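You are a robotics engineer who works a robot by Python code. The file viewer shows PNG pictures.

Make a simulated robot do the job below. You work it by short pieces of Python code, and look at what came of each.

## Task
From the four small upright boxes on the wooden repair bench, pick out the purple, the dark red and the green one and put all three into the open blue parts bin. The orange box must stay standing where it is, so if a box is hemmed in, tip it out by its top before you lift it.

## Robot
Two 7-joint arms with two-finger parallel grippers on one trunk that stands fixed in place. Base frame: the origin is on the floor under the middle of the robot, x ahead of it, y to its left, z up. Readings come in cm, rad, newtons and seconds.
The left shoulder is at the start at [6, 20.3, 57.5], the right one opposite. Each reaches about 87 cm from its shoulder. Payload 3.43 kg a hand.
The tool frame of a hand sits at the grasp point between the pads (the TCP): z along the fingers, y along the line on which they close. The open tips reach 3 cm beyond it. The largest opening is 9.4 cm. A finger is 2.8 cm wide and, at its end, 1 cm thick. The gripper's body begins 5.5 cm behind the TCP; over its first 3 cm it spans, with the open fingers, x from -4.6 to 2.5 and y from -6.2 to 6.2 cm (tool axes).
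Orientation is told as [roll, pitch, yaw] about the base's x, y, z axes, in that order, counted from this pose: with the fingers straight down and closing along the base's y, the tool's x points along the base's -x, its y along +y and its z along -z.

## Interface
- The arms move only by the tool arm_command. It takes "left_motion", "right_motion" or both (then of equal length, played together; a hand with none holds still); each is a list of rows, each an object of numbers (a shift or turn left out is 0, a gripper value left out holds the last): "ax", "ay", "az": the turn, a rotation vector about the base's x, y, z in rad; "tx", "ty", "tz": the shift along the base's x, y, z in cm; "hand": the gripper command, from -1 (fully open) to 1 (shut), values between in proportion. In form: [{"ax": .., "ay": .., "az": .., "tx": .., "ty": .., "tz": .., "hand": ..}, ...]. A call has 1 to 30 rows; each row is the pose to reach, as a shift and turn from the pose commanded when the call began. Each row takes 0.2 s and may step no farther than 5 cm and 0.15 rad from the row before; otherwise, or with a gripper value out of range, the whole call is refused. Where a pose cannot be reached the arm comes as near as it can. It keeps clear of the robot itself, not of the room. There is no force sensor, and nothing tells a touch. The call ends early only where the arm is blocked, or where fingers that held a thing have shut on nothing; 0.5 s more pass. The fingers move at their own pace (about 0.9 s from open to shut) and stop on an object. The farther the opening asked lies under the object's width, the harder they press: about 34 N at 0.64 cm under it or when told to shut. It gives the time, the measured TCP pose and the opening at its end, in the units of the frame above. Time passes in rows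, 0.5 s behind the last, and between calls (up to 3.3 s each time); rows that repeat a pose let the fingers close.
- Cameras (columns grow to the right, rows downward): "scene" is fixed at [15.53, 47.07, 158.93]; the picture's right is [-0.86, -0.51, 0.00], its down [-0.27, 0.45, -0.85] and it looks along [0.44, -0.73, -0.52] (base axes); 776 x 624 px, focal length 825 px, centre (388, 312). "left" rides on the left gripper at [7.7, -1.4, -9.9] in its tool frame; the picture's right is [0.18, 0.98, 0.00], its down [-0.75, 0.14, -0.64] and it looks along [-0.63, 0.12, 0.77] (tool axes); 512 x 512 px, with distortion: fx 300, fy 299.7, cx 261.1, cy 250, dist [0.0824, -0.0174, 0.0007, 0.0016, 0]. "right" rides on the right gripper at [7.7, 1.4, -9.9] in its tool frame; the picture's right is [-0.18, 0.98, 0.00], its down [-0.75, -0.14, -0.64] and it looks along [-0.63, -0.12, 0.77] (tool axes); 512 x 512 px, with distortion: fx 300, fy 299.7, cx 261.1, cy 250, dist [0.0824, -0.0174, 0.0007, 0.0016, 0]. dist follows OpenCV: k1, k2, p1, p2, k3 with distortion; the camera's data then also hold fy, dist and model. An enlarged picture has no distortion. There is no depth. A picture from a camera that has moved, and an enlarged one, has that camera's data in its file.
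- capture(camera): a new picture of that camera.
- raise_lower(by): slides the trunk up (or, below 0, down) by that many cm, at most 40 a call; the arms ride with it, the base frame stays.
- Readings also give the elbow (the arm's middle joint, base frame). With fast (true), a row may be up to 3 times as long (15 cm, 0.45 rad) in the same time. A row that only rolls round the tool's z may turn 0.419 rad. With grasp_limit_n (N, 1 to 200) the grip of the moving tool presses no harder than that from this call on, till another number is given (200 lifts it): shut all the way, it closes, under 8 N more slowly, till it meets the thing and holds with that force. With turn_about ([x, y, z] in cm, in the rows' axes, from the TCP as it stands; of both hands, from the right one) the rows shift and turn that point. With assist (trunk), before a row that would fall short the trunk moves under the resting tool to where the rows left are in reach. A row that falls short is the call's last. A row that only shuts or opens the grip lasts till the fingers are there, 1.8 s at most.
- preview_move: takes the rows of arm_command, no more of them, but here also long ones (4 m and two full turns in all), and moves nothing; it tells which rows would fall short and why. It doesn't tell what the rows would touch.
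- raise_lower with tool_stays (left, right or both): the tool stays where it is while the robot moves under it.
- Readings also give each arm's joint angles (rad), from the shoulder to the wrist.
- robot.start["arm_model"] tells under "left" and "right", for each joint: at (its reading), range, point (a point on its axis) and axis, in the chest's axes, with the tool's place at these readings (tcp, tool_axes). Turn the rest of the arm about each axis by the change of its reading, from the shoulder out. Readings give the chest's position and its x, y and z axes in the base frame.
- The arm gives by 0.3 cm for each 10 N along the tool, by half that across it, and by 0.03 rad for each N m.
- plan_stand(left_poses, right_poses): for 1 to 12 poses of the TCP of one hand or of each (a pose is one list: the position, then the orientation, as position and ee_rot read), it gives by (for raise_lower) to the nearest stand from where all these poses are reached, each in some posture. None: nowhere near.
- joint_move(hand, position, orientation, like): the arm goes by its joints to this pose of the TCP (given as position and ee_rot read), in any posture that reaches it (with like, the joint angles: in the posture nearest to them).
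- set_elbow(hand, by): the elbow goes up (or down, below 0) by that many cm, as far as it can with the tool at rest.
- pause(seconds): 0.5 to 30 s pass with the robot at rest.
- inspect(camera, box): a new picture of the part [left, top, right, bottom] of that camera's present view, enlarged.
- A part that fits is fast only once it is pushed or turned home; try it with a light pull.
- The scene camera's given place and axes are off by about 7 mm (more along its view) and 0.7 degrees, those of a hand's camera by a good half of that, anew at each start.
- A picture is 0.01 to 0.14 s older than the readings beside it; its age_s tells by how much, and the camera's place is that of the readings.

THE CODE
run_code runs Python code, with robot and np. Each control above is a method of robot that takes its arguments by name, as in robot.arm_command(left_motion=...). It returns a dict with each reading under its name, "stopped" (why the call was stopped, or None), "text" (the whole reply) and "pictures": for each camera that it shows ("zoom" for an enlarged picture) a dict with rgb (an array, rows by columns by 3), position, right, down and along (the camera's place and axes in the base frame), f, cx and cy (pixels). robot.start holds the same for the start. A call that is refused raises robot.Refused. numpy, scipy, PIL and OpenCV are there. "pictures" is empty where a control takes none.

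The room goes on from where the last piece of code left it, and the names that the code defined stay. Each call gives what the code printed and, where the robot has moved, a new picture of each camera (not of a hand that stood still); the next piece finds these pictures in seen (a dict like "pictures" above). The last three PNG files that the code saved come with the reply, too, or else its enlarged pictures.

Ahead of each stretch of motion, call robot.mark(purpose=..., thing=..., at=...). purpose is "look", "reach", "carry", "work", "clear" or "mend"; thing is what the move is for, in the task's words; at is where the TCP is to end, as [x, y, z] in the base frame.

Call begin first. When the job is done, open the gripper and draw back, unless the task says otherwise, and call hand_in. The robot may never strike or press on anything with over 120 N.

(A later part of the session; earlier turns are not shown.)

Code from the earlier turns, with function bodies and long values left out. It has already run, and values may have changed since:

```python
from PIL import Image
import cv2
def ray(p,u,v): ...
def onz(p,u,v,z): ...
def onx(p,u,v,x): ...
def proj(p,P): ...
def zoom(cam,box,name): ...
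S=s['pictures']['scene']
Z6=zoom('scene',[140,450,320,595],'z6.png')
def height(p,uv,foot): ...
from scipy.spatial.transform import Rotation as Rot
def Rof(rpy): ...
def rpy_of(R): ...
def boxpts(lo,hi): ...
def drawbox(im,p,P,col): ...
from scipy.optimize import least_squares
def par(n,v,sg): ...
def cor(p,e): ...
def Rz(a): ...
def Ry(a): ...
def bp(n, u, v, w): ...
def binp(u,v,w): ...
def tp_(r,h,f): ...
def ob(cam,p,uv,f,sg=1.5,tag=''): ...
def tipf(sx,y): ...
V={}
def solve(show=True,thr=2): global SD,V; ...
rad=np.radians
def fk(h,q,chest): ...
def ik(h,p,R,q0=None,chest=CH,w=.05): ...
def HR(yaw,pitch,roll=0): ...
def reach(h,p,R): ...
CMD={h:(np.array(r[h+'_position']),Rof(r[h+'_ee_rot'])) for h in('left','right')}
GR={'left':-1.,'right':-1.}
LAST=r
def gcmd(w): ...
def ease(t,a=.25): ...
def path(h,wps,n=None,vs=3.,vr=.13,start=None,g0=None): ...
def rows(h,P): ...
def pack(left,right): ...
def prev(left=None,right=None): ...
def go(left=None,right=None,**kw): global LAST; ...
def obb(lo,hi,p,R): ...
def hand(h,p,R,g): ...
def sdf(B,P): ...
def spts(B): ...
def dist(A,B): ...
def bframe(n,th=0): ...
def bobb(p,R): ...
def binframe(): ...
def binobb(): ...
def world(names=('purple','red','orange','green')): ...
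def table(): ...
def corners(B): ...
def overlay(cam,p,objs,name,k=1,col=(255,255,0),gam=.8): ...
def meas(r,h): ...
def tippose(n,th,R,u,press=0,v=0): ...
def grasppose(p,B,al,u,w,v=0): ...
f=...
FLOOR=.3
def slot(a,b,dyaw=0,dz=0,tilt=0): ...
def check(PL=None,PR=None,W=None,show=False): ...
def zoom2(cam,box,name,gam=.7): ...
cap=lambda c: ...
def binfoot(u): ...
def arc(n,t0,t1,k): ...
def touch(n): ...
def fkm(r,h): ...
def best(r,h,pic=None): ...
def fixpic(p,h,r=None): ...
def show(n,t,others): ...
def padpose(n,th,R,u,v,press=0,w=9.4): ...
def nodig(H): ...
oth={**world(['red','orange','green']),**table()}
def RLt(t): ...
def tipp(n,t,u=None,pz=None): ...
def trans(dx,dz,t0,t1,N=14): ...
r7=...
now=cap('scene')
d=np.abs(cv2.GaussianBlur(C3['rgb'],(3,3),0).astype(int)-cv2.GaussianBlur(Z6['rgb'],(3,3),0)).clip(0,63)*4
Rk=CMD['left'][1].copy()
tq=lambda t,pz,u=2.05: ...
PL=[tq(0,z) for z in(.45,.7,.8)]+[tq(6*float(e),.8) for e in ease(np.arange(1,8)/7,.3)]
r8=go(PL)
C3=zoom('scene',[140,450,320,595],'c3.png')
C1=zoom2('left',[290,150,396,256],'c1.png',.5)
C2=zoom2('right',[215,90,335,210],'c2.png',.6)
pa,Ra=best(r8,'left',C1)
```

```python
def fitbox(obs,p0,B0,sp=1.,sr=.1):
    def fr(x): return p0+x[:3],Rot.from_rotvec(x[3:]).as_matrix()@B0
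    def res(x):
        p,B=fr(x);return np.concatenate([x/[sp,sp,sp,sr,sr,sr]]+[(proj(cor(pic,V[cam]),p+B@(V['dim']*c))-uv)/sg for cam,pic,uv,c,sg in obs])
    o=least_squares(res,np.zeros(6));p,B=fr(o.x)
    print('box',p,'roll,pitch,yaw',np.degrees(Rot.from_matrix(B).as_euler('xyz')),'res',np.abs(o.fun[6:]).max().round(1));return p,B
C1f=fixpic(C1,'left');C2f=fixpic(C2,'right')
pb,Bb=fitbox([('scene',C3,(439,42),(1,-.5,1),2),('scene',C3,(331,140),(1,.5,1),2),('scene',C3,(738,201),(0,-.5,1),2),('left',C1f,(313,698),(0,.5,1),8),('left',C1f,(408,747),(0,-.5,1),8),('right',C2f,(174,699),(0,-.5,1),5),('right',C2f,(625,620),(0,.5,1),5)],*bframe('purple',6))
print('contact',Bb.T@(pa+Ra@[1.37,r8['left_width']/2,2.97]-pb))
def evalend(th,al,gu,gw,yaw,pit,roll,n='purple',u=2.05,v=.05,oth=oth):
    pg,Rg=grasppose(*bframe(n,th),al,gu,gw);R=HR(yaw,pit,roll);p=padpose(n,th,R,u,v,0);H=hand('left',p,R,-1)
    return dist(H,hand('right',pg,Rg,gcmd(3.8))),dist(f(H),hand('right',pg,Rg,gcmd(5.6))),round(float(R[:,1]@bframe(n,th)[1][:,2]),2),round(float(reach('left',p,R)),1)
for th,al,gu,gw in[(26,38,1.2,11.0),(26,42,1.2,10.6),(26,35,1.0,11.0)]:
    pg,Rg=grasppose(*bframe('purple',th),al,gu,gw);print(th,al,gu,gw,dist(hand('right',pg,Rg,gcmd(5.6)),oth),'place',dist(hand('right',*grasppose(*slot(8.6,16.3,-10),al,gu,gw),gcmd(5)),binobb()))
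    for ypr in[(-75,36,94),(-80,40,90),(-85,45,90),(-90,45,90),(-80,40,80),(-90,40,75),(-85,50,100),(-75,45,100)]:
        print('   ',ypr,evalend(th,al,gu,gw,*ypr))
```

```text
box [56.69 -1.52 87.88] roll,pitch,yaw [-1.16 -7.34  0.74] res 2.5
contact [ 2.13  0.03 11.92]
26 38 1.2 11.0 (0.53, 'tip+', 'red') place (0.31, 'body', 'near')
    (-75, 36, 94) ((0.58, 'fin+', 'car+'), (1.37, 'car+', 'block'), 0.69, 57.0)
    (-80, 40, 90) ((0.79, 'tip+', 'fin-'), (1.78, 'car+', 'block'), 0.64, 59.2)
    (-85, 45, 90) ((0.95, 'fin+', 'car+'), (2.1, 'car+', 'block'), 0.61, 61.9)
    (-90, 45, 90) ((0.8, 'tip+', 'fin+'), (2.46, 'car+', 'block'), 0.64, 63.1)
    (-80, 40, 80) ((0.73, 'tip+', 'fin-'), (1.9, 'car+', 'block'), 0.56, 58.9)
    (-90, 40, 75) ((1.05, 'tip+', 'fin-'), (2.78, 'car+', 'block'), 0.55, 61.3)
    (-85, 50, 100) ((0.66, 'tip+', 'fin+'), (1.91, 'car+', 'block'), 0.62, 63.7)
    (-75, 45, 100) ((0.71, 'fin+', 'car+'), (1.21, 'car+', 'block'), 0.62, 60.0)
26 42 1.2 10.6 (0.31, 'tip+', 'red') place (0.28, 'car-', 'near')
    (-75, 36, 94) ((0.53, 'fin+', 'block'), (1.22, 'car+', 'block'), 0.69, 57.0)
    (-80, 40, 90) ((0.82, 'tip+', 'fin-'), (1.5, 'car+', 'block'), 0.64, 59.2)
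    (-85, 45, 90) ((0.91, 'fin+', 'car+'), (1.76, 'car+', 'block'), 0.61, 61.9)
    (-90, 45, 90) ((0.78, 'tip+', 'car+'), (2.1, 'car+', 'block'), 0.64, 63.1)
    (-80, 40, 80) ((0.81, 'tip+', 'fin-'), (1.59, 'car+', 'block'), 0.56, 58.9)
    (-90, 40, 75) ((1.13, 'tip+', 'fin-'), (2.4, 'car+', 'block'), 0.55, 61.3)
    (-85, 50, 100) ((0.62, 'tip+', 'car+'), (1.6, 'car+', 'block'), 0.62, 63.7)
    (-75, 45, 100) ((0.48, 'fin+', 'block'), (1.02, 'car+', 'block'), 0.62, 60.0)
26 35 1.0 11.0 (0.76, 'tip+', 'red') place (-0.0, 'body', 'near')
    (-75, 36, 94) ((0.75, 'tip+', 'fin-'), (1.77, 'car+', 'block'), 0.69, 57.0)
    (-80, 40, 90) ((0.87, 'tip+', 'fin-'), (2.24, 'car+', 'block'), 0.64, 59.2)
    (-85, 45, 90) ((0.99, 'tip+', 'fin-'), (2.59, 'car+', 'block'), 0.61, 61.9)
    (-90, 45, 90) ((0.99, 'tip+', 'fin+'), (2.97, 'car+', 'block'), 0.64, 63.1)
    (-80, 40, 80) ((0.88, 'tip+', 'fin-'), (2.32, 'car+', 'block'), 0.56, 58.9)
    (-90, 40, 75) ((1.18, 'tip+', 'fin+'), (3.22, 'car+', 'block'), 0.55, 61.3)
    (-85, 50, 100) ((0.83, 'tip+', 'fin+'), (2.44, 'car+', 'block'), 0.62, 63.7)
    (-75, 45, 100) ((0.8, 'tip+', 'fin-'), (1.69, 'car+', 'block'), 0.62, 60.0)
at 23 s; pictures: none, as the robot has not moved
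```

```python
TH=28;AL=39;GU,GW=1.3,11.25
RE=HR(-88,42,82)
def slerp(Ra,Rb,k): return Rot.from_rotvec(k*Rot.from_matrix(Rb@Ra.T).as_rotvec()).as_matrix()@Ra
def tip2(n,t,t0=6,Rs=Rk,u=2.05,v=.12):
    k=float(np.clip((t-t0)/(TH-t0),0,1));R=slerp(Rs,RE,k);return (padpose(n,t,R,u,v,.8-.1*k,w=9.2),R,-1.)
PL=[tip2('purple',6+22*float(e)) for e in ease(np.arange(1,13)/12,.25)]
print(evalend(TH,AL,GU,GW,-88,42,82,u=2.1))
m=check(PL,None,oth)
pv=robot.preview_move(**pack(PL,None))['text'];print(pv)
if m[0][0]>.6 and m[2][0]>.8 and 'every row is in reach' in pv:
    robot.mark(purpose='work',thing='purple box: tip it out by its top',at=PL[-1][0].round(1).tolist())
    r9=go(PL);show('purple',TH,['red'])
    C3=zoom('scene',[190,450,370,595],'c3.png')
```

```text
((0.91, 'tip+', 'fin-'), (2.54, 'car+', 'block'), 0.57, 61.2)
12 rows [(0.93, 'tip+', 'red'), (9.47, 'tip+', 'red'), (1.33, 'block', 'tip+'), 61.0, 42.2]
every row is in reach
time_s: 26.0
left_position: [50.66, 3.84, 98.18]
left_ee_rot: [0.864, -0.097, -3.026]
left_width: 9.28
left_joint angles: [0.082, 0.433, 0.7, 1.044, 0.152, 1.464, -2.449]
left_elbow: [23.05, 29.62, 98.26]
right_position: [43.92, -1.36, 100.02]
right_ee_rot: [-0.004, -1.431, 0.011]
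right_width: 5.89
right_joint angles: [-1.145, -0.005, -0.119, 1.99, -1.653, 1.056, 1.616]
right_elbow: [7.56, -29.35, 102.68]
left joints allow a turn about the tool's z of: [1.047, -5.585]
trunk travel left (down, up): [-25.0, 0.0]
chest position: [0.17, 0.03, 69.34]
chest axes: [[1.0, 0.0, -0.0009], [0.0, 1.0, -0.0003], [0.0009, 0.0003, 1.0]]
left meas-cmd [-0.18 -0.03  0.45] [-0.0299, -0.0103, -0.01]
right meas-cmd [-0.02  0.    0.  ] [-0.0006, 0.001, 0.0]
at 26 s; pictures: scene, left, o_left.png, o_right.png, c3.png
```

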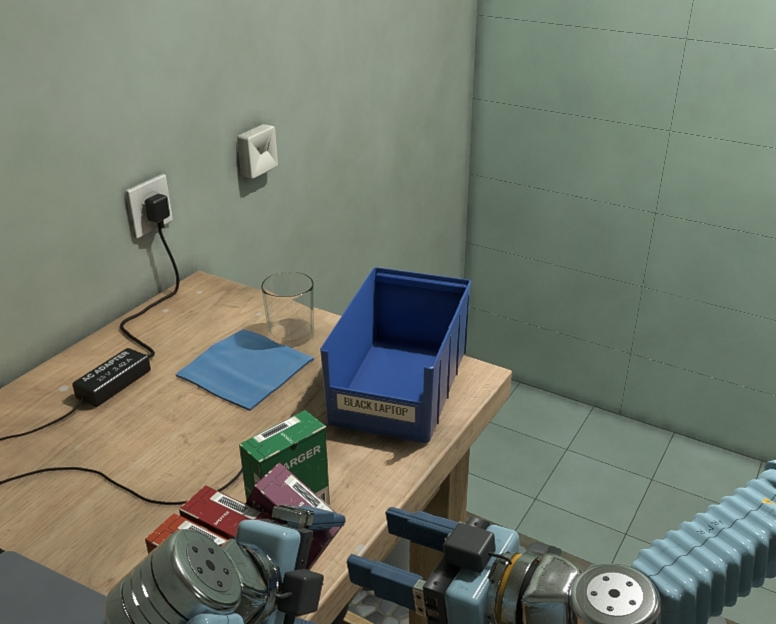

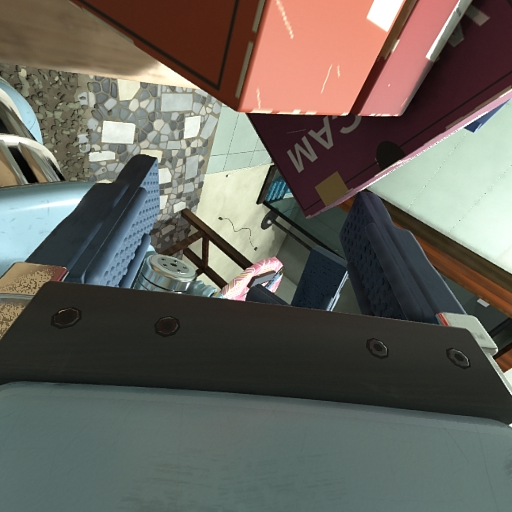

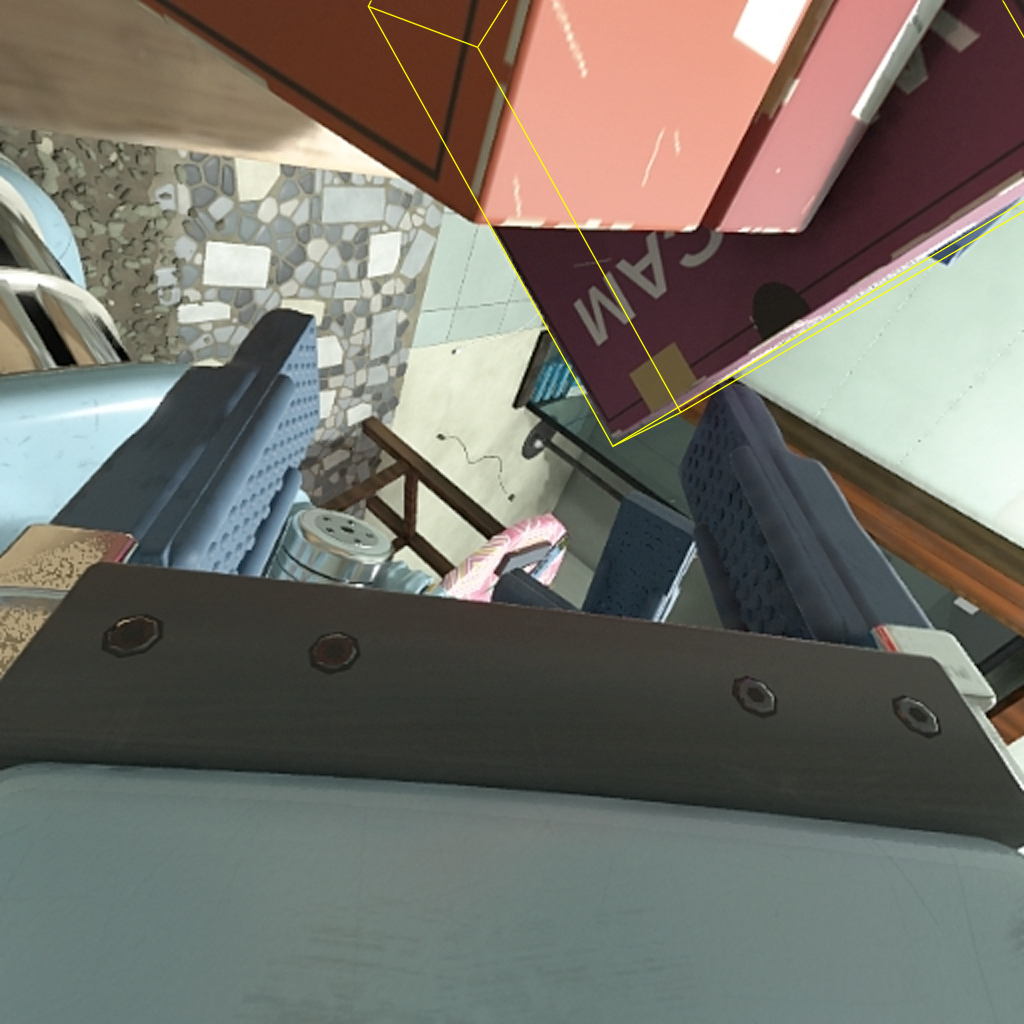

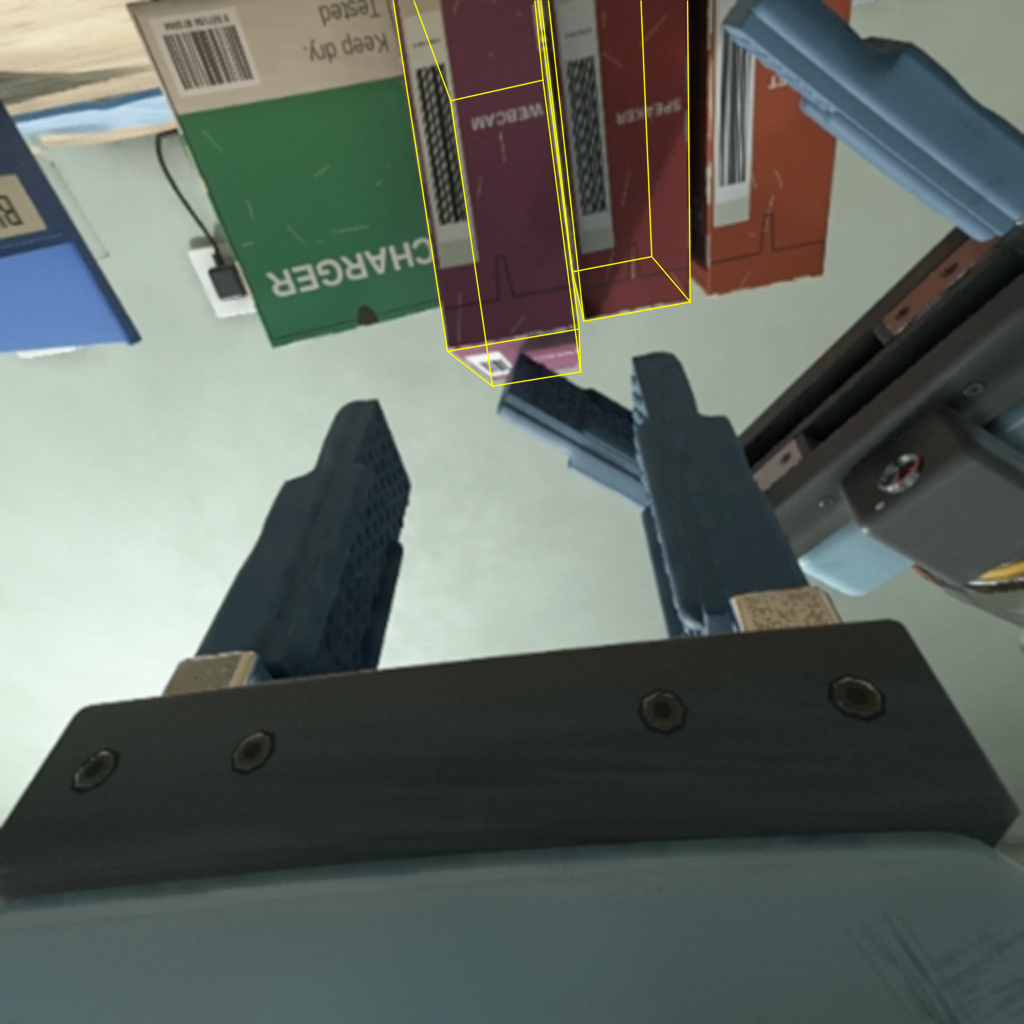

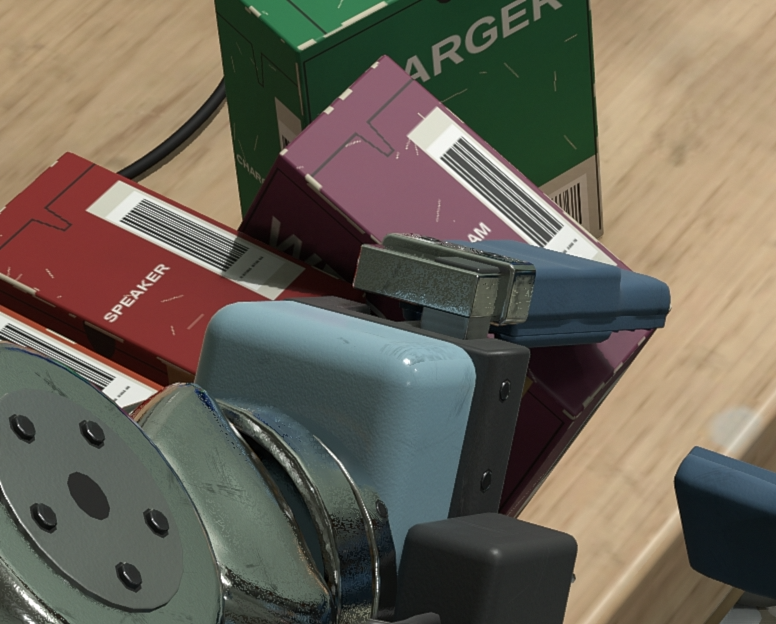

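```python
pg,Rg=grasppose(*bframe('purple',TH),AL,GU,GW);pg=pg+[0,0,-.05]
PR=path('right',[(pg+[-3.5,0,.35],Rg,None),(pg,Rg,None)],vs=1.8)
HLm=hand('left',*best(r9,'left'),-.98)
print([dist(hand('right',*x),HLm) for x in PR],dist(hand('right',pg,Rg,gcmd(3.8)),HLm),dist(hand('right',*PR[-1]),oth))
PR=PR+[(pg,Rg,1.)]
pv=robot.preview_move(**pack(None,PR))['text'];print(pv)
if min(dist(hand('right',*x),HLm)[0] for x in PR[:-1])>.7 and 'every row is in reach' in pv:
    robot.mark(purpose='reach',thing='purple box',at=pg.round(1).tolist())
    r10=go(None,PR);show('purple',TH,['red'])
    C3=zoom('scene',[220,450,400,595],'c3.png')
```

```text
[(2.91, 'tip+', 'fin+'), (2.28, 'tip+', 'fin+'), (1.86, 'tip+', 'fin+'), (1.9, 'tip+', 'fin+'), (1.84, 'fin+', 'fin+'), (1.74, 'fin+', 'fin+'), (1.66, 'fin+', 'fin+'), (1.61, 'car+', 'fin+')] (0.92, 'fin+', 'tip+') (0.94, 'tip+', 'red')
every row is in reach
time_s: 28.8
left_position: [50.62, 3.83, 98.19]
left_ee_rot: [0.864, -0.098, -3.028]
left_width: 9.28
left_joint angles: [0.082, 0.433, 0.702, 1.044, 0.154, 1.464, -2.45]
left_elbow: [23.05, 29.62, 98.26]
right_position: [52.3, -1.21, 98.61]
right_ee_rot: [-0.009, -1.383, 0.008]
right_width: 4.27
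right_joint angles: [-1.019, 0.147, -0.197, 1.826, -1.649, 0.867, 1.588]
right_elbow: [11.19, -25.47, 103.19]
right joints allow a turn about the tool's z of: [1.396, -4.538]
trunk travel left (down, up): [-25.0, 0.0]
chest position: [0.17, 0.04, 69.35]
chest axes: [[1.0, 0.0, -0.0009], [0.0, 1.0, -0.0005], [0.0009, 0.0005, 1.0]]
left meas-cmd [-0.22 -0.04  0.46] [-0.03, -0.0093, -0.0119]
right meas-cmd [-0.06  0.1   0.05] [-0.0017, -0.0042, -0.0018]
at 29 s; pictures: scene, right, o_left.png, o_right.png, c3.png
```

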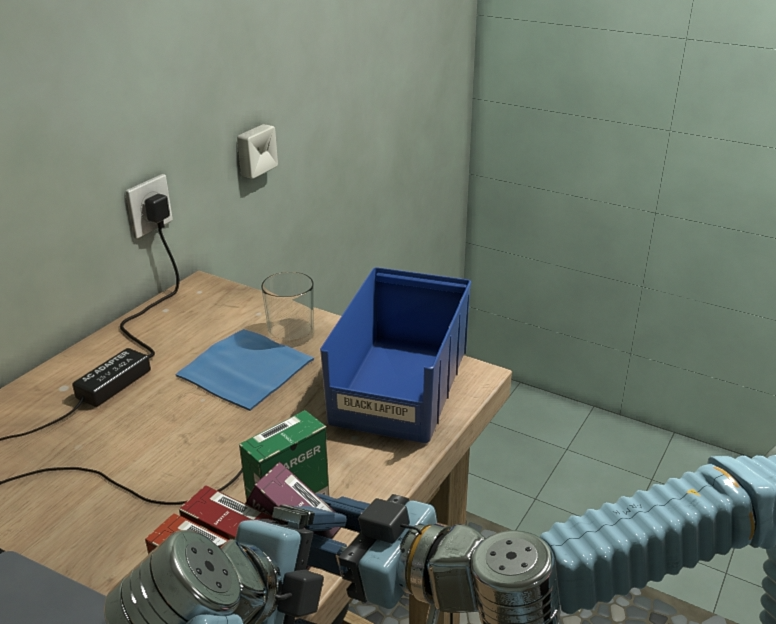

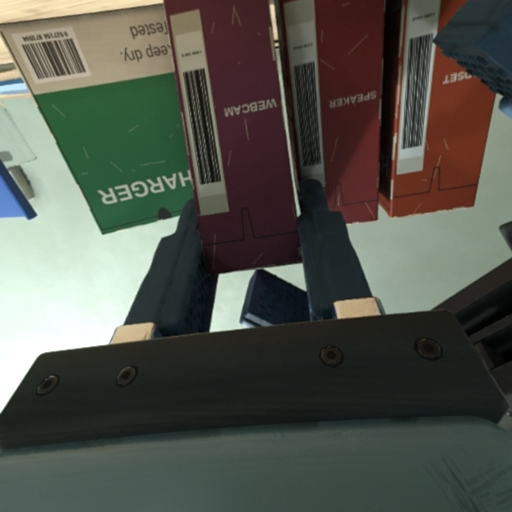

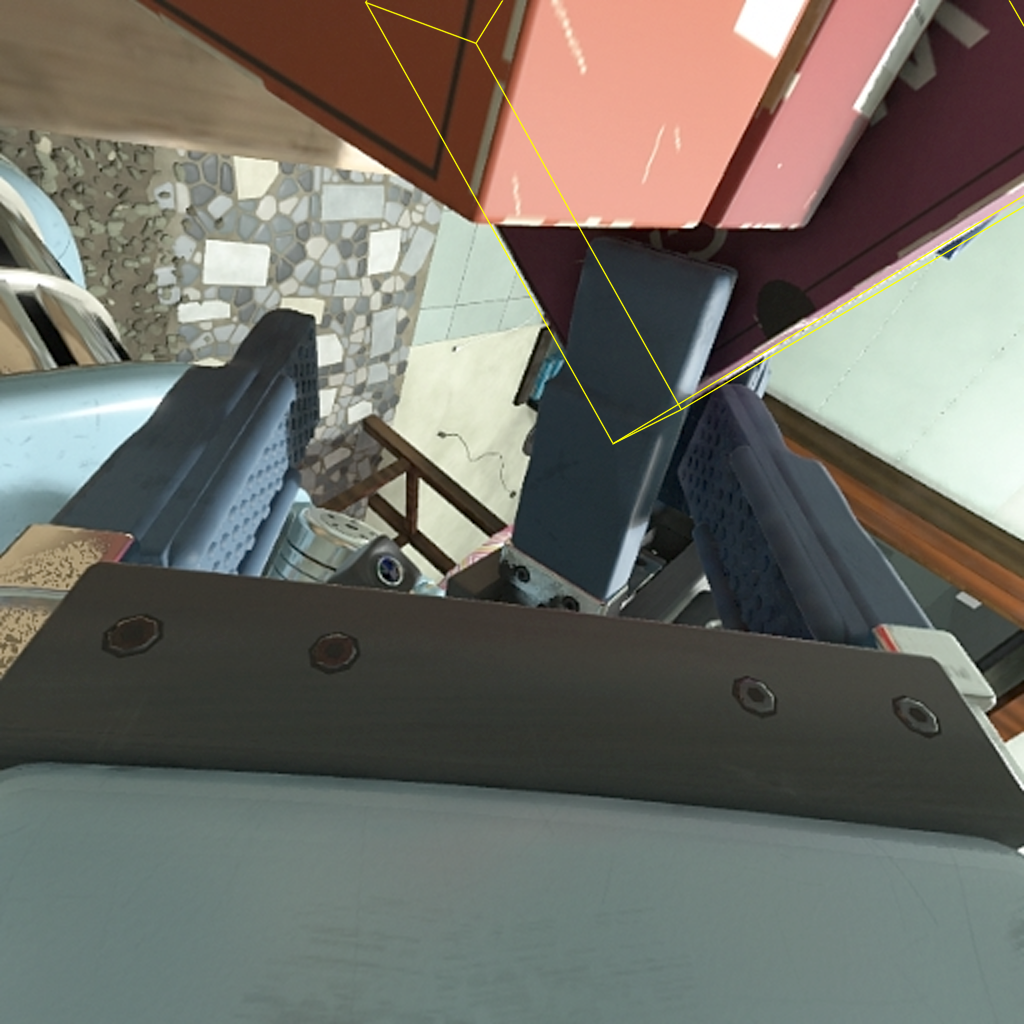

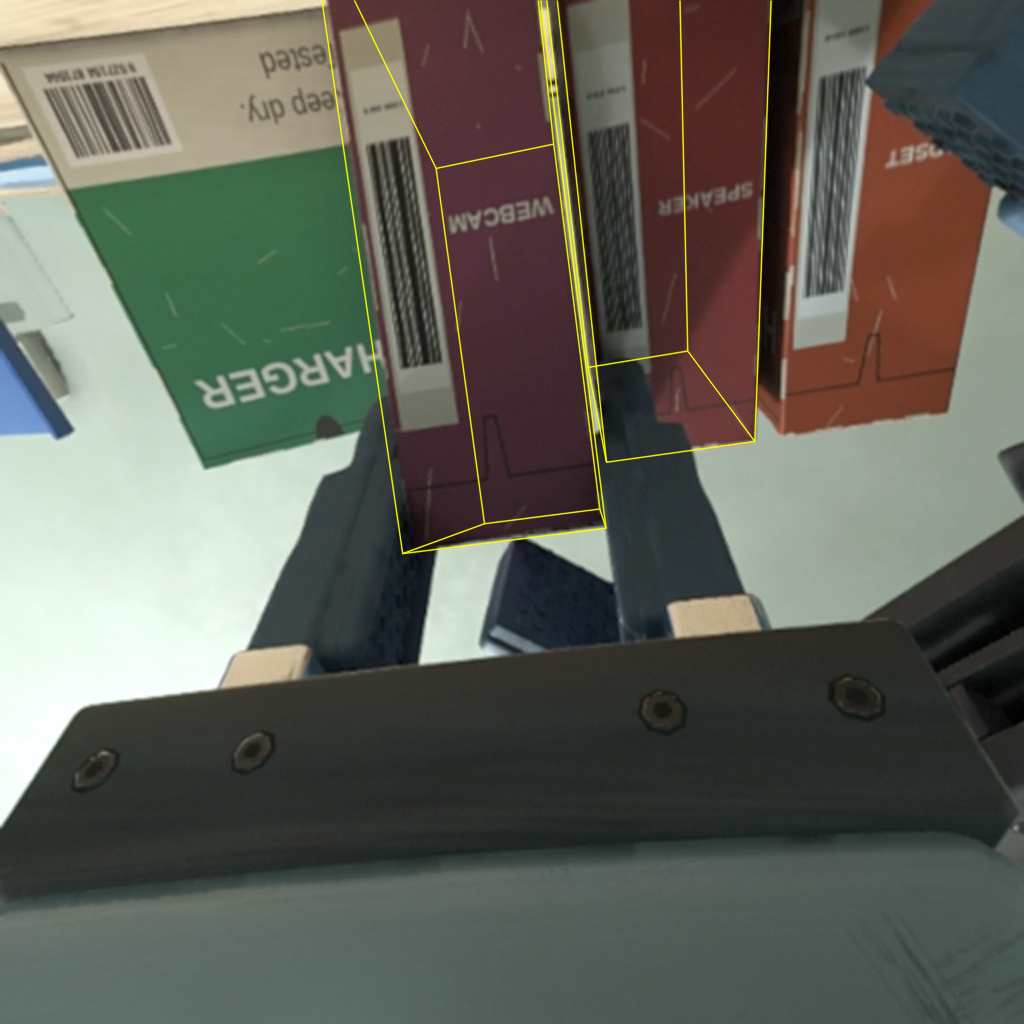

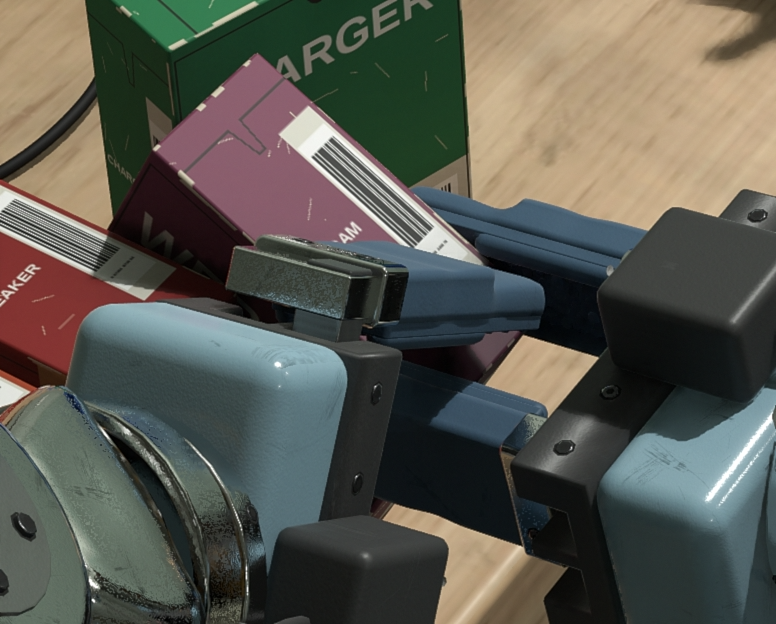

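```python
G0=cap('right')
D1=zoom('scene',[315,260,485,400],'d1.png')
Image.fromarray(np.clip(cv2.resize(D1['rgb'],None,fx=2,fy=2,interpolation=cv2.INTER_CUBIC)/255.,0,1).__pow__(.5).__mul__(255).astype(np.uint8)).save('d1.png')
overlay('scene',D1,binobb(),'o1.png',k=2,gam=.5)
```

```text
at 29 s; pictures: d1.png, o1.png
```

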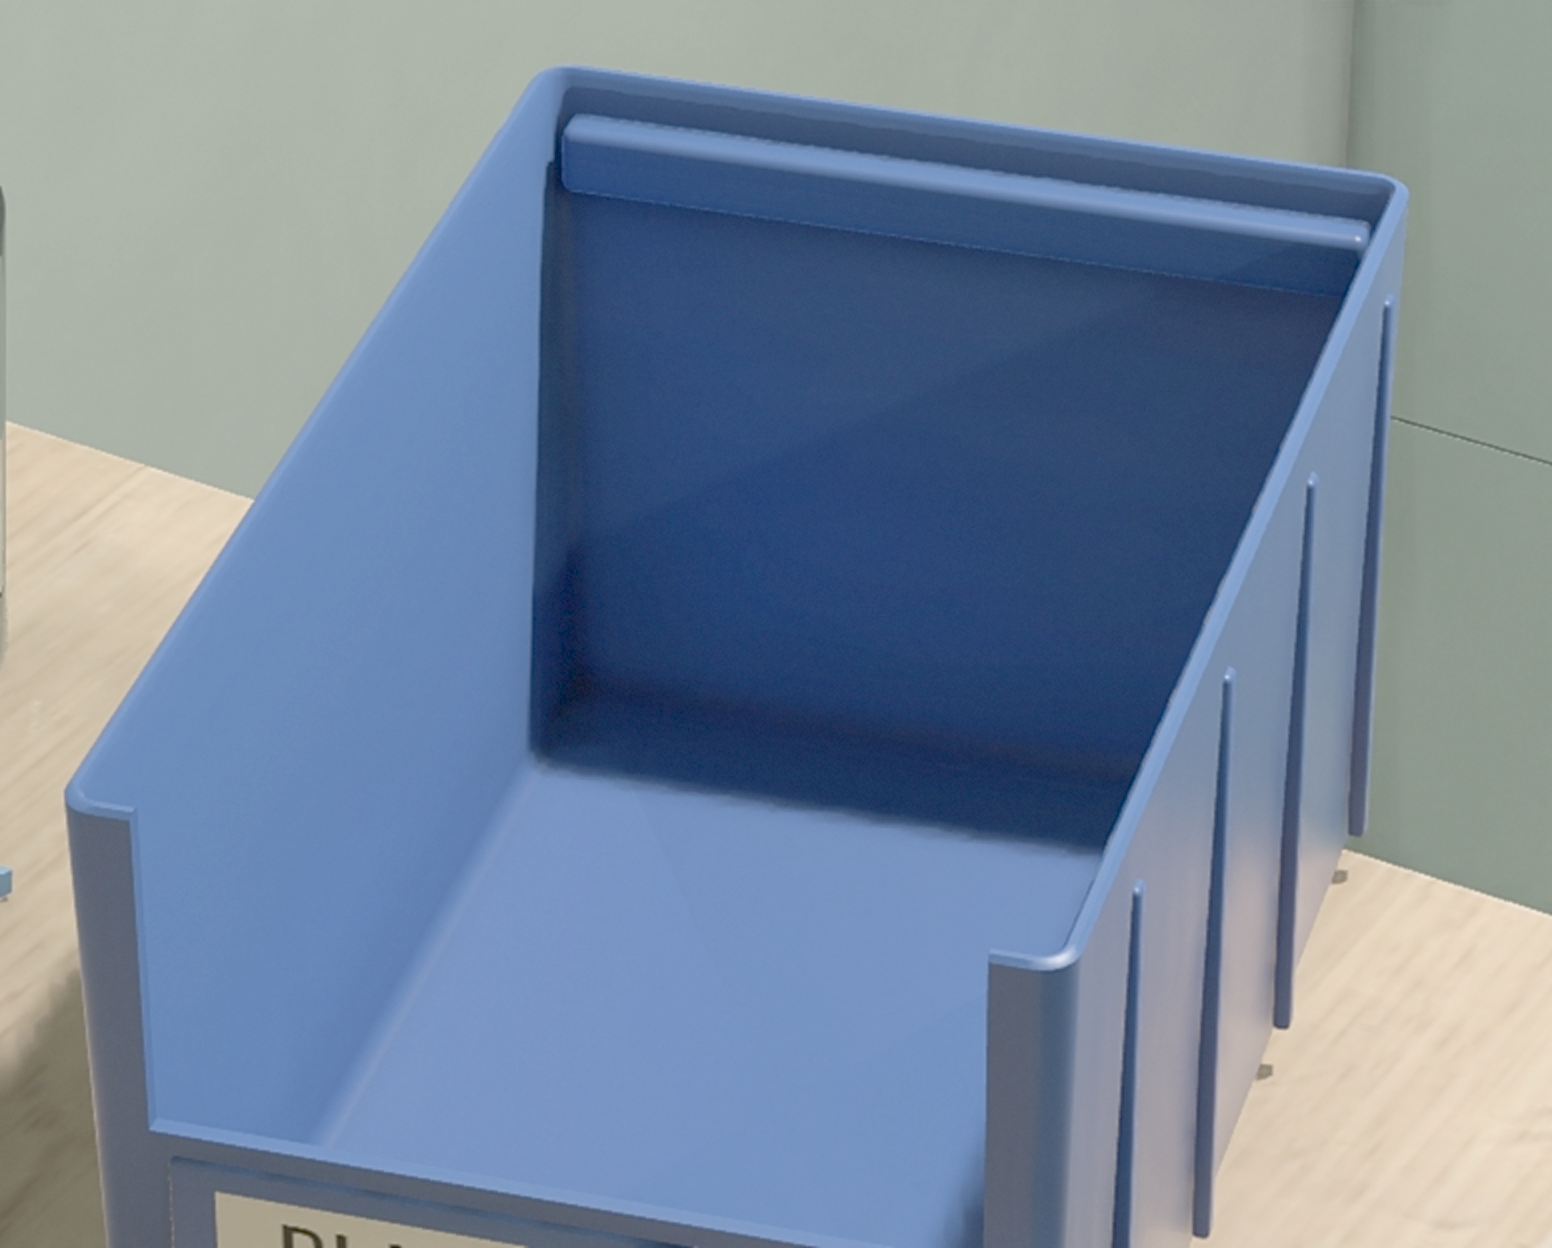

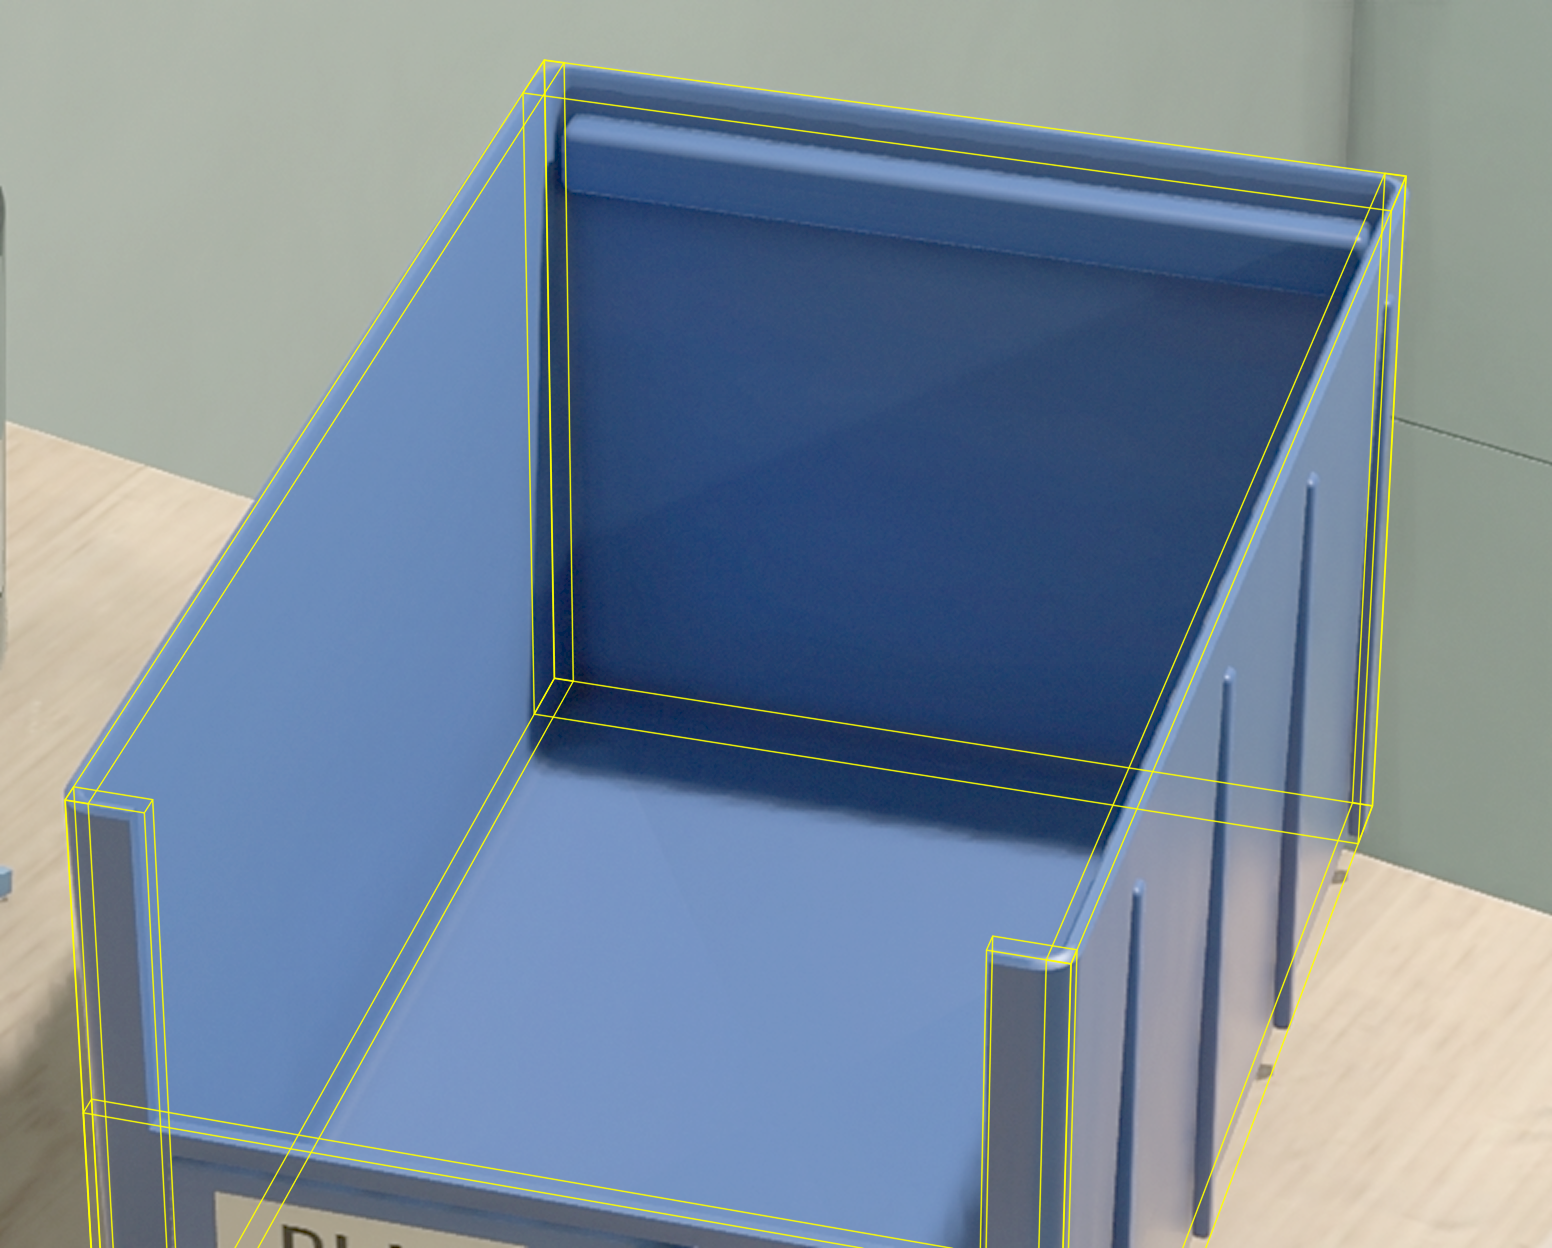

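```python
def binobb():
    p,R=binframe();a,b,c=V['bdim'];t=.4
    return {'near':obb((-.05,-b,0),(.35,0,c),p,R),'far':obb((a-.55,-b,0),(a,0,c),p,R),'back':obb((0,-b,0),(a,-b+1.2,c),p,R),'lip':obb((0,-.5,0),(a,.2,c*.555),p,R),'post0':obb((0,-t,0),(1.2,.2,c),p,R),'post1':obb((a-1.1,-t,0),(a,.2,c),p,R)}
BIN=binobb()
def slot(a,b,dyaw=0,dz=0,lean=0):
    p,B=binframe();c=p+B@[a,-b,FLOOR+dz];Bb=B@Rz(rad(dyaw));e=c+Bb@[V['dim'][0]/2,0,0];B2=Bb@Ry(rad(lean));return e-B2@[V['dim'][0],0,0],B2
def ev(sl,g,prevb=None):
    bf=slot(*sl);p,R=grasppose(*bf,*g);H=hand('right',p,R,gcmd(5.0))
    print(sl,g,p,round(reach('right',p,R),1),dist(H,BIN),dist({'b':bobb(*bf)},BIN),dist(H,{'n':prevb}) if prevb else '');return bobb(*bf)
g=(39,1.3,11.25)
for sl in[(8.5,16.6,-12),(8.5,16.8,-15),(8.5,17,-18),(8.3,17,-18,0,1.5),(8.3,17.3,-20,0,1.5)]: ev(sl,g)
b1=ev((8.4,17.1,-17,0,1),g)
for sl in[(8.4,10.3,-17,0,1),(8.4,10.3,-14,0,1),(8.4,10.3,-10,0,1)]: b2=ev(sl,g,b1)
b2=ev((8.4,10.3,-14,0,1),g,b1)
for sl in[(8.4,3.8,-8,0,2),(8.4,3.5,-4,0,2),(8.4,4,-14,0,2),(7.5,3.7,-8,0,4)]:
    for gg in[(27,2.5,12.5),(25,2,12.4)]: ev(sl,gg,b2)
```

```text
(8.5, 16.6, -12) (39, 1.3, 11.25) [ 64.22 -42.58  99.62] 64.6 (0.51, 'car-', 'near') (0.92, 'b', 'far') 
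(8.5, 16.8, -15) (39, 1.3, 11.25) [ 64.26 -42.6   99.62] 64.3 (0.43, 'car-', 'near') (0.87, 'b', 'far') 
(8.5, 17, -18) (39, 1.3, 11.25) [ 64.32 -42.63  99.62] 64.1 (0.36, 'car-', 'near') (0.84, 'b', 'far') 
(8.3, 17, -18, 0, 1.5) (39, 1.3, 11.25) [ 64.42 -42.7   99.82] 64.8 (0.66, 'car-', 'near') (0.74, 'b', 'far') 
(8.3, 17.3, -20, 0, 1.5) (39, 1.3, 11.25) [ 64.51 -42.89  99.82] 64.8 (0.62, 'car-', 'near') (0.73, 'b', 'far') 
(8.4, 17.1, -17, 0, 1) (39, 1.3, 11.25) [ 64.44 -42.82  99.75] 64.7 (0.61, 'car-', 'near') (0.75, 'b', 'far') 
(8.4, 10.3, -17, 0, 1) (39, 1.3, 11.25) [ 62.72 -36.24  99.75] 61.6 (0.61, 'car-', 'near') (0.75, 'b', 'far') (0.33, 'fin-', 'n')
(8.4, 10.3, -14, 0, 1) (39, 1.3, 11.25) [ 62.71 -36.39  99.75] 61.9 (0.67, 'car-', 'near') (0.79, 'b', 'far') (0.2, 'fin-', 'n')
(8.4, 10.3, -10, 0, 1) (39, 1.3, 11.25) [ 62.72 -36.6   99.75] 62.3 (0.79, 'car-', 'near') (0.85, 'b', 'far') (0.02, 'fin-', 'n')
(8.4, 10.3, -14, 0, 1) (39, 1.3, 11.25) [ 62.71 -36.39  99.75] 61.9 (0.67, 'car-', 'near') (0.79, 'b', 'far') (0.2, 'fin-', 'n')
(8.4, 3.8, -8, 0, 2) (27, 2.5, 12.5) [ 62.52 -30.25 101.09] 58.0 (1.09, 'body', 'post0') (0.69, 'b', 'far') (-0.13, 'fin-', 'n')
(8.4, 3.8, -8, 0, 2) (25, 2, 12.4) [ 62.02 -30.31 101.  ] 57.0 (0.79, 'body', 'near') (0.69, 'b', 'far') (-0.17, 'fin-', 'n')
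(8.4, 3.5, -4, 0, 2) (27, 2.5, 12.5) [ 62.45 -30.06 101.09] 58.3 (1.09, 'body', 'post0') (0.72, 'b', 'lip') (-0.04, 'fin-', 'n')
(8.4, 3.5, -4, 0, 2) (25, 2, 12.4) [ 61.96 -30.16 101.  ] 57.3 (0.79, 'body', 'near') (0.72, 'b', 'lip') (-0.1, 'fin-', 'n')
(8.4, 4, -14, 0, 2) (27, 2.5, 12.5) [ 62.56 -30.28 101.09] 57.6 (1.09, 'body', 'near') (0.51, 'b', 'lip') (-0.06, 'fin-', 'n')
(8.4, 4, -14, 0, 2) (25, 2, 12.4) [ 62.05 -30.29 101.  ] 56.5 (0.79, 'body', 'near') (0.51, 'b', 'lip') (-0.06, 'fin-', 'n')
(7.5, 3.7, -8, 0, 4) (27, 2.5, 12.5) [ 62.06 -30.33 101.29] 58.5 (1.5, 'body', 'post0') (0.63, 'b', 'lip') (-0.18, 'fin-', 'n')
(7.5, 3.7, -8, 0, 4) (25, 2, 12.4) [ 61.56 -30.39 101.22] 57.5 (1.22, 'body', 'near') (0.63, 'b', 'lip') (-0.2, 'fin-', 'n')
at 29 s; pictures: none, as the robot has not moved
```

```python
def hand(h,p,R,g):
    w=(1-g)*9.4/4;sy=1 if h=='right' else -1;o={}
    for k,sg in(('+',1),('-',-1)):
        for nm,t,z0,z1,xx in(('tip',1.1,0.7,3,1.42),('fin',1.5,-4,0.7,1.42),('car',1.6,-6.5,-4,1.55)):
            a,b=sorted((sg*w,sg*(w+t)));o[nm+k]=obb((-xx,a,z0),(xx,b,z1),p,R)
    o['body']=obb((-2.5,-4.7,-11),(2.5,4.7,-5.5),p,R);o['block']=obb((-4.6,-2,-10),(-2.5,2,-5.8),p,R)
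    o['flange']=obb((-3.4,-3.4,-17),(3.4,3.4,-11),p,R);o['wrist']=obb((-4,-4.2,-24.3),(4,4.2,-17),p,R)
    C=np.array([[-.18*sy,.98,0],[-.75,-.14*sy,-.64],[-.63,-.12*sy,.77]]).T
    o['cam']=obb((-1.6,-1.6,-3),(1.6,1.6,0.3),p+R@[7.7,1.4*sy,-9.9],R@C)
    return o
def held(p,R,T): return p+R@T[0],R@T[1]
def relT(p,R,pb,Bb): return R.T@(pb-p),R.T@Bb
def handfor(pb,Bb,T): R=Bb@T[1].T;return pb-R@T[0],R
T=relT(*CMD['right'],*bframe('purple',TH))
def carrycheck(PR,T,W,PL=None,show=True):
    out=[]
    for i,(p,R,g) in enumerate(PR):
        a=PL[min(i,len(PL)-1)] if PL else (*CMD['left'],GR['left']);HL=hand('left',*a)
        H=hand('right',p,R,min(g,gcmd(4.27)));B={'box':bobb(*held(p,R,T))}
        out.append((dist(B,W),dist(H,W),dist({**H,**B},HL),dist(HL,W),round(float(reach('right',p,R)),1)))
        if show: print(i,p,*out[-1])
    return [min(o[k] for o in out) for k in range(4)]+[max(o[4] for o in out)]
SL={'purple':(8.35,17.6,-17),'red':(8.35,10.85,-17),'green':(8.2,4.1,-13)}
pe,Re=handfor(*slot(*SL['purple'],0,1),T);ph,Rh=handfor(*slot(SL['purple'][0]-.3,SL['purple'][1]-.5,-17,1.3,-1),T)
print(pe,ph,np.degrees(rpy_of(Re)))
p0,Rr0=CMD['right']
wps=[(p0+[-1.2,-.15,1.6],Rr0,1.),(np.array([49.0,-4.5,103.2]),HR(0,22),1.),(np.array([49.6,-12.5,106.2]),HR(0,33),1.),(np.array([56.5,-21.5,107.4]),HR(3,35),1.),(np.array([60.3,-30.3,107.3]),HR(2,35),1.),(np.array([62,-36,104.6]),HR(0,36),1.),(ph,Rh,1.)]
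PR=path('right',wps,vs=3.2)
RS=HR(-63,35,80)
pl0,Rl0=CMD['left']
PL=path('left',[(pl0+[-.2,.5,1.8],Rl0,-1.),(pl0+[-.2,4.5,3.8],slerp(Rl0,RS,.15),-1.),(padpose('red',0,RS,0.5,5,-4.2),RS,-1.)],vs=2.2)
PR=[(p0,Rr0,1.)]*5+PR
W={**world(['red','orange','green']),**table()}
print(len(PL),len(PR),carrycheck(PR,T,W,PL))
prev(PL,PR[:29]+[(pe,Re,1.)])
```

```text
[ 64.5  -43.31  99.71] [ 63.69 -42.89 100.74] [  0.   -50.    -2.28]
0 [52.36 -1.31 98.56] (0.0, 'box', 'table') (0.93, 'tip+', 'red') (-0.31, 'box', 'tip+') (3.42, 'cam', 'orange') 46.2
1 [52.36 -1.31 98.56] (0.0, 'box', 'table') (0.93, 'tip+', 'red') (0.8, 'box', 'tip+') (4.01, 'tip+', 'red') 46.2
2 [52.36 -1.31 98.56] (0.0, 'box', 'table') (0.93, 'tip+', 'red') (1.79, 'fin+', 'tip+') (4.02, 'tip+', 'red') 46.2
3 [52.36 -1.31 98.56] (0.0, 'box', 'table') (0.93, 'tip+', 'red') (2.51, 'fin+', 'tip+') (4.28, 'tip+', 'red') 46.2
4 [52.36 -1.31 98.56] (0.0, 'box', 'table') (0.93, 'tip+', 'red') (3.77, 'fin+', 'tip+') (4.32, 'tip+', 'red') 46.2
5 [51.99 -1.33 99.07] (0.32, 'box', 'red') (1.31, 'tip+', 'red') (4.66, 'fin+', 'tip+') (4.08, 'tip+', 'orange') 46.3
6 [ 50.86  -1.58 100.55] (0.58, 'box', 'red') (2.64, 'tip+', 'red') (5.06, 'fin+', 'tip+') (4.06, 'tip+', 'orange') 46.8
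7 [ 49.42  -3.15 102.28] (2.0, 'box', 'green') (4.53, 'tip+', 'red') (6.73, 'tip+', 'tip+') (4.15, 'tip+', 'orange') 48.8
8 [ 49.02  -5.58 103.81] (2.57, 'box', 'green') (6.33, 'tip+', 'red') (8.95, 'tip+', 'tip+') (4.1, 'tip-', 'orange') 51.3
9 [ 49.18  -8.46 105.05] (2.3, 'box', 'green') (8.54, 'tip+', 'red') (11.55, 'tip+', 'tip+') (4.1, 'tip-', 'orange') 53.4
10 [ 49.46 -11.45 105.97] (1.88, 'box', 'green') (9.28, 'tip-', 'green') (14.41, 'tip+', 'tip+') (4.1, 'tip-', 'orange') 54.9
11 [ 50.32 -14.38 106.57] (1.26, 'box', 'green') (8.91, 'tip+', 'green') (17.18, 'fin+', 'tip+') (4.1, 'tip-', 'orange') 55.9
12 [ 52.3  -16.77 107.  ] (1.32, 'box', 'green') (7.54, 'tip+', 'green') (19.27, 'fin+', 'tip+') (4.1, 'tip-', 'orange') 57.3
13 [ 54.52 -18.98 107.28] (2.65, 'box', 'green') (6.6, 'tip+', 'green') (21.35, 'fin+', 'tip+') (4.1, 'tip-', 'orange') 58.8
14 [ 56.46 -21.43 107.4 ] (3.19, 'box', 'lip') (5.76, 'tip-', 'post0') (23.71, 'body', 'tip+') (4.1, 'tip-', 'orange') 60.0
15 [ 57.89 -24.23 107.39] (1.55, 'box', 'lip') (5.42, 'tip-', 'post0') (26.22, 'body', 'tip+') (4.1, 'tip-', 'orange') 61.0
16 [ 59.12 -27.12 107.36] (0.65, 'box', 'post1') (5.98, 'tip-', 'post0') (28.91, 'body', 'tip+') (4.1, 'tip-', 'orange') 62.0
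17 [ 60.22 -30.07 107.31] (0.84, 'box', 'far') (6.23, 'fin-', 'near') (31.72, 'body', 'tip+') (4.1, 'tip-', 'orange') 63.0
18 [ 61.13 -32.91 106.45] (0.73, 'box', 'far') (5.59, 'fin-', 'near') (34.38, 'body', 'tip+') (4.1, 'tip-', 'orange') 63.4
19 [ 61.87 -35.52 104.86] (0.79, 'box', 'far') (4.3, 'fin-', 'near') (36.83, 'body', 'tip+') (4.1, 'tip-', 'orange') 63.4
20 [ 62.58 -38.22 103.43] (0.91, 'box', 'far') (3.14, 'fin-', 'near') (39.41, 'body', 'tip+') (4.1, 'tip-', 'orange') 63.6
21 [ 63.21 -40.77 102.  ] (1.09, 'box', 'far') (1.99, 'fin-', 'near') (41.81, 'body', 'tip+') (4.1, 'tip-', 'orange') 63.9
22 [ 63.57 -42.36 101.06] (1.24, 'box', 'far') (1.22, 'fin-', 'near') (43.3, 'body', 'tip+') (4.1, 'tip-', 'orange') 64.2
23 [ 63.69 -42.89 100.74] (1.3, 'box', 'far') (0.98, 'fin-', 'near') (43.8, 'body', 'tip+') (4.1, 'tip-', 'orange') 64.3
9 24 [(0.0, 'box', 'table'), (0.93, 'tip+', 'red'), (-0.31, 'box', 'tip+'), (3.42, 'cam', 'orange'), 64.3]
every row is in reach
at 29 s; pictures: scene
```

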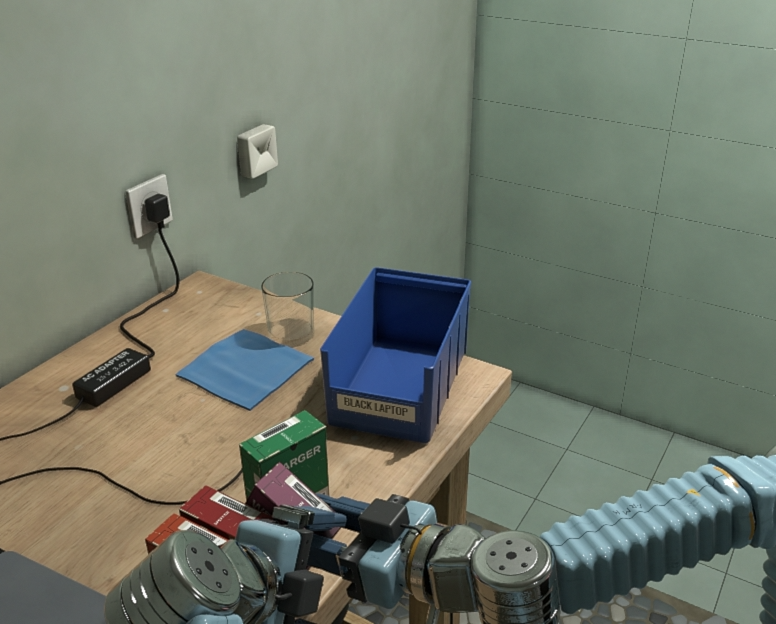

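```python
wps=[(p0+[-1.2,-.15,1.6],Rr0,1.),(np.array([48.6,-4.5,103.2]),HR(0,22),1.),(np.array([48.8,-12.5,106.2]),HR(0,34),1.)]
PR=[(p0,Rr0,1.)]*4+path('right',wps,vs=2.6)
m=carrycheck(PR[4:],T,W,PL[4:],show=False);print(m)
robot.mark(purpose='carry',thing='purple box',at=pe.round(1).tolist())
r11=go(PL,PR)
def showheld(T,box,extra={}):
    G=fixpic(cap('right'),'right');pa,Ra=best(LAST,'right',G);B={'b':bobb(*held(pa,Ra,T))}
    overlay('right',G,{**B,**extra},'o_right.png',k=2)
    Z=robot.inspect(camera='scene',box=box)['pictures']['zoom'];overlay('scene',Z,{**B,**extra},'o_scene.png',k=2);return G,Z
G1,Zs=showheld(T,[220,300,480,510])
```

```text
[(0.31, 'box', 'red'), (1.22, 'tip+', 'red'), (3.48, 'fin+', 'tip+'), (4.06, 'tip+', 'orange'), 55.2]
time_s: 31.9
left_position: [52.97, 11.41, 102.31]
left_ee_rot: [0.956, -0.143, -2.573]
left_width: 9.14
left_joint angles: [0.218, 0.234, 0.623, 1.127, 0.216, 1.255, -2.232]
left_elbow: [17.22, 31.81, 100.1]
right_position: [48.85, -12.61, 106.12]
right_ee_rot: [-0.004, -0.983, 0.003]
right_width: 4.27
right_joint angles: [-0.939, 0.012, -0.194, 1.412, -0.878, 1.159, 0.688]
right_elbow: [9.06, -29.53, 102.57]
left joints allow a turn about the tool's z of: [0.873, -5.411]
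right joints allow a turn about the tool's z of: [2.269, -3.665]
trunk travel left (down, up): [-25.0, 0.0]
chest position: [0.12, -0.0, 69.32]
chest axes: [[1.0, 0.0, -0.0019], [0.0, 1.0, -0.0002], [0.0019, 0.0002, 1.0]]
left meas-cmd [ 0.12  0.01 -0.04] [-0.0029, -0.0015, -0.003]
right meas-cmd [ 0.05 -0.11 -0.08] [-0.0022, -0.0056, -0.0003]
at 32 s; pictures: scene, right, left, o_right.png, o_scene.png
```

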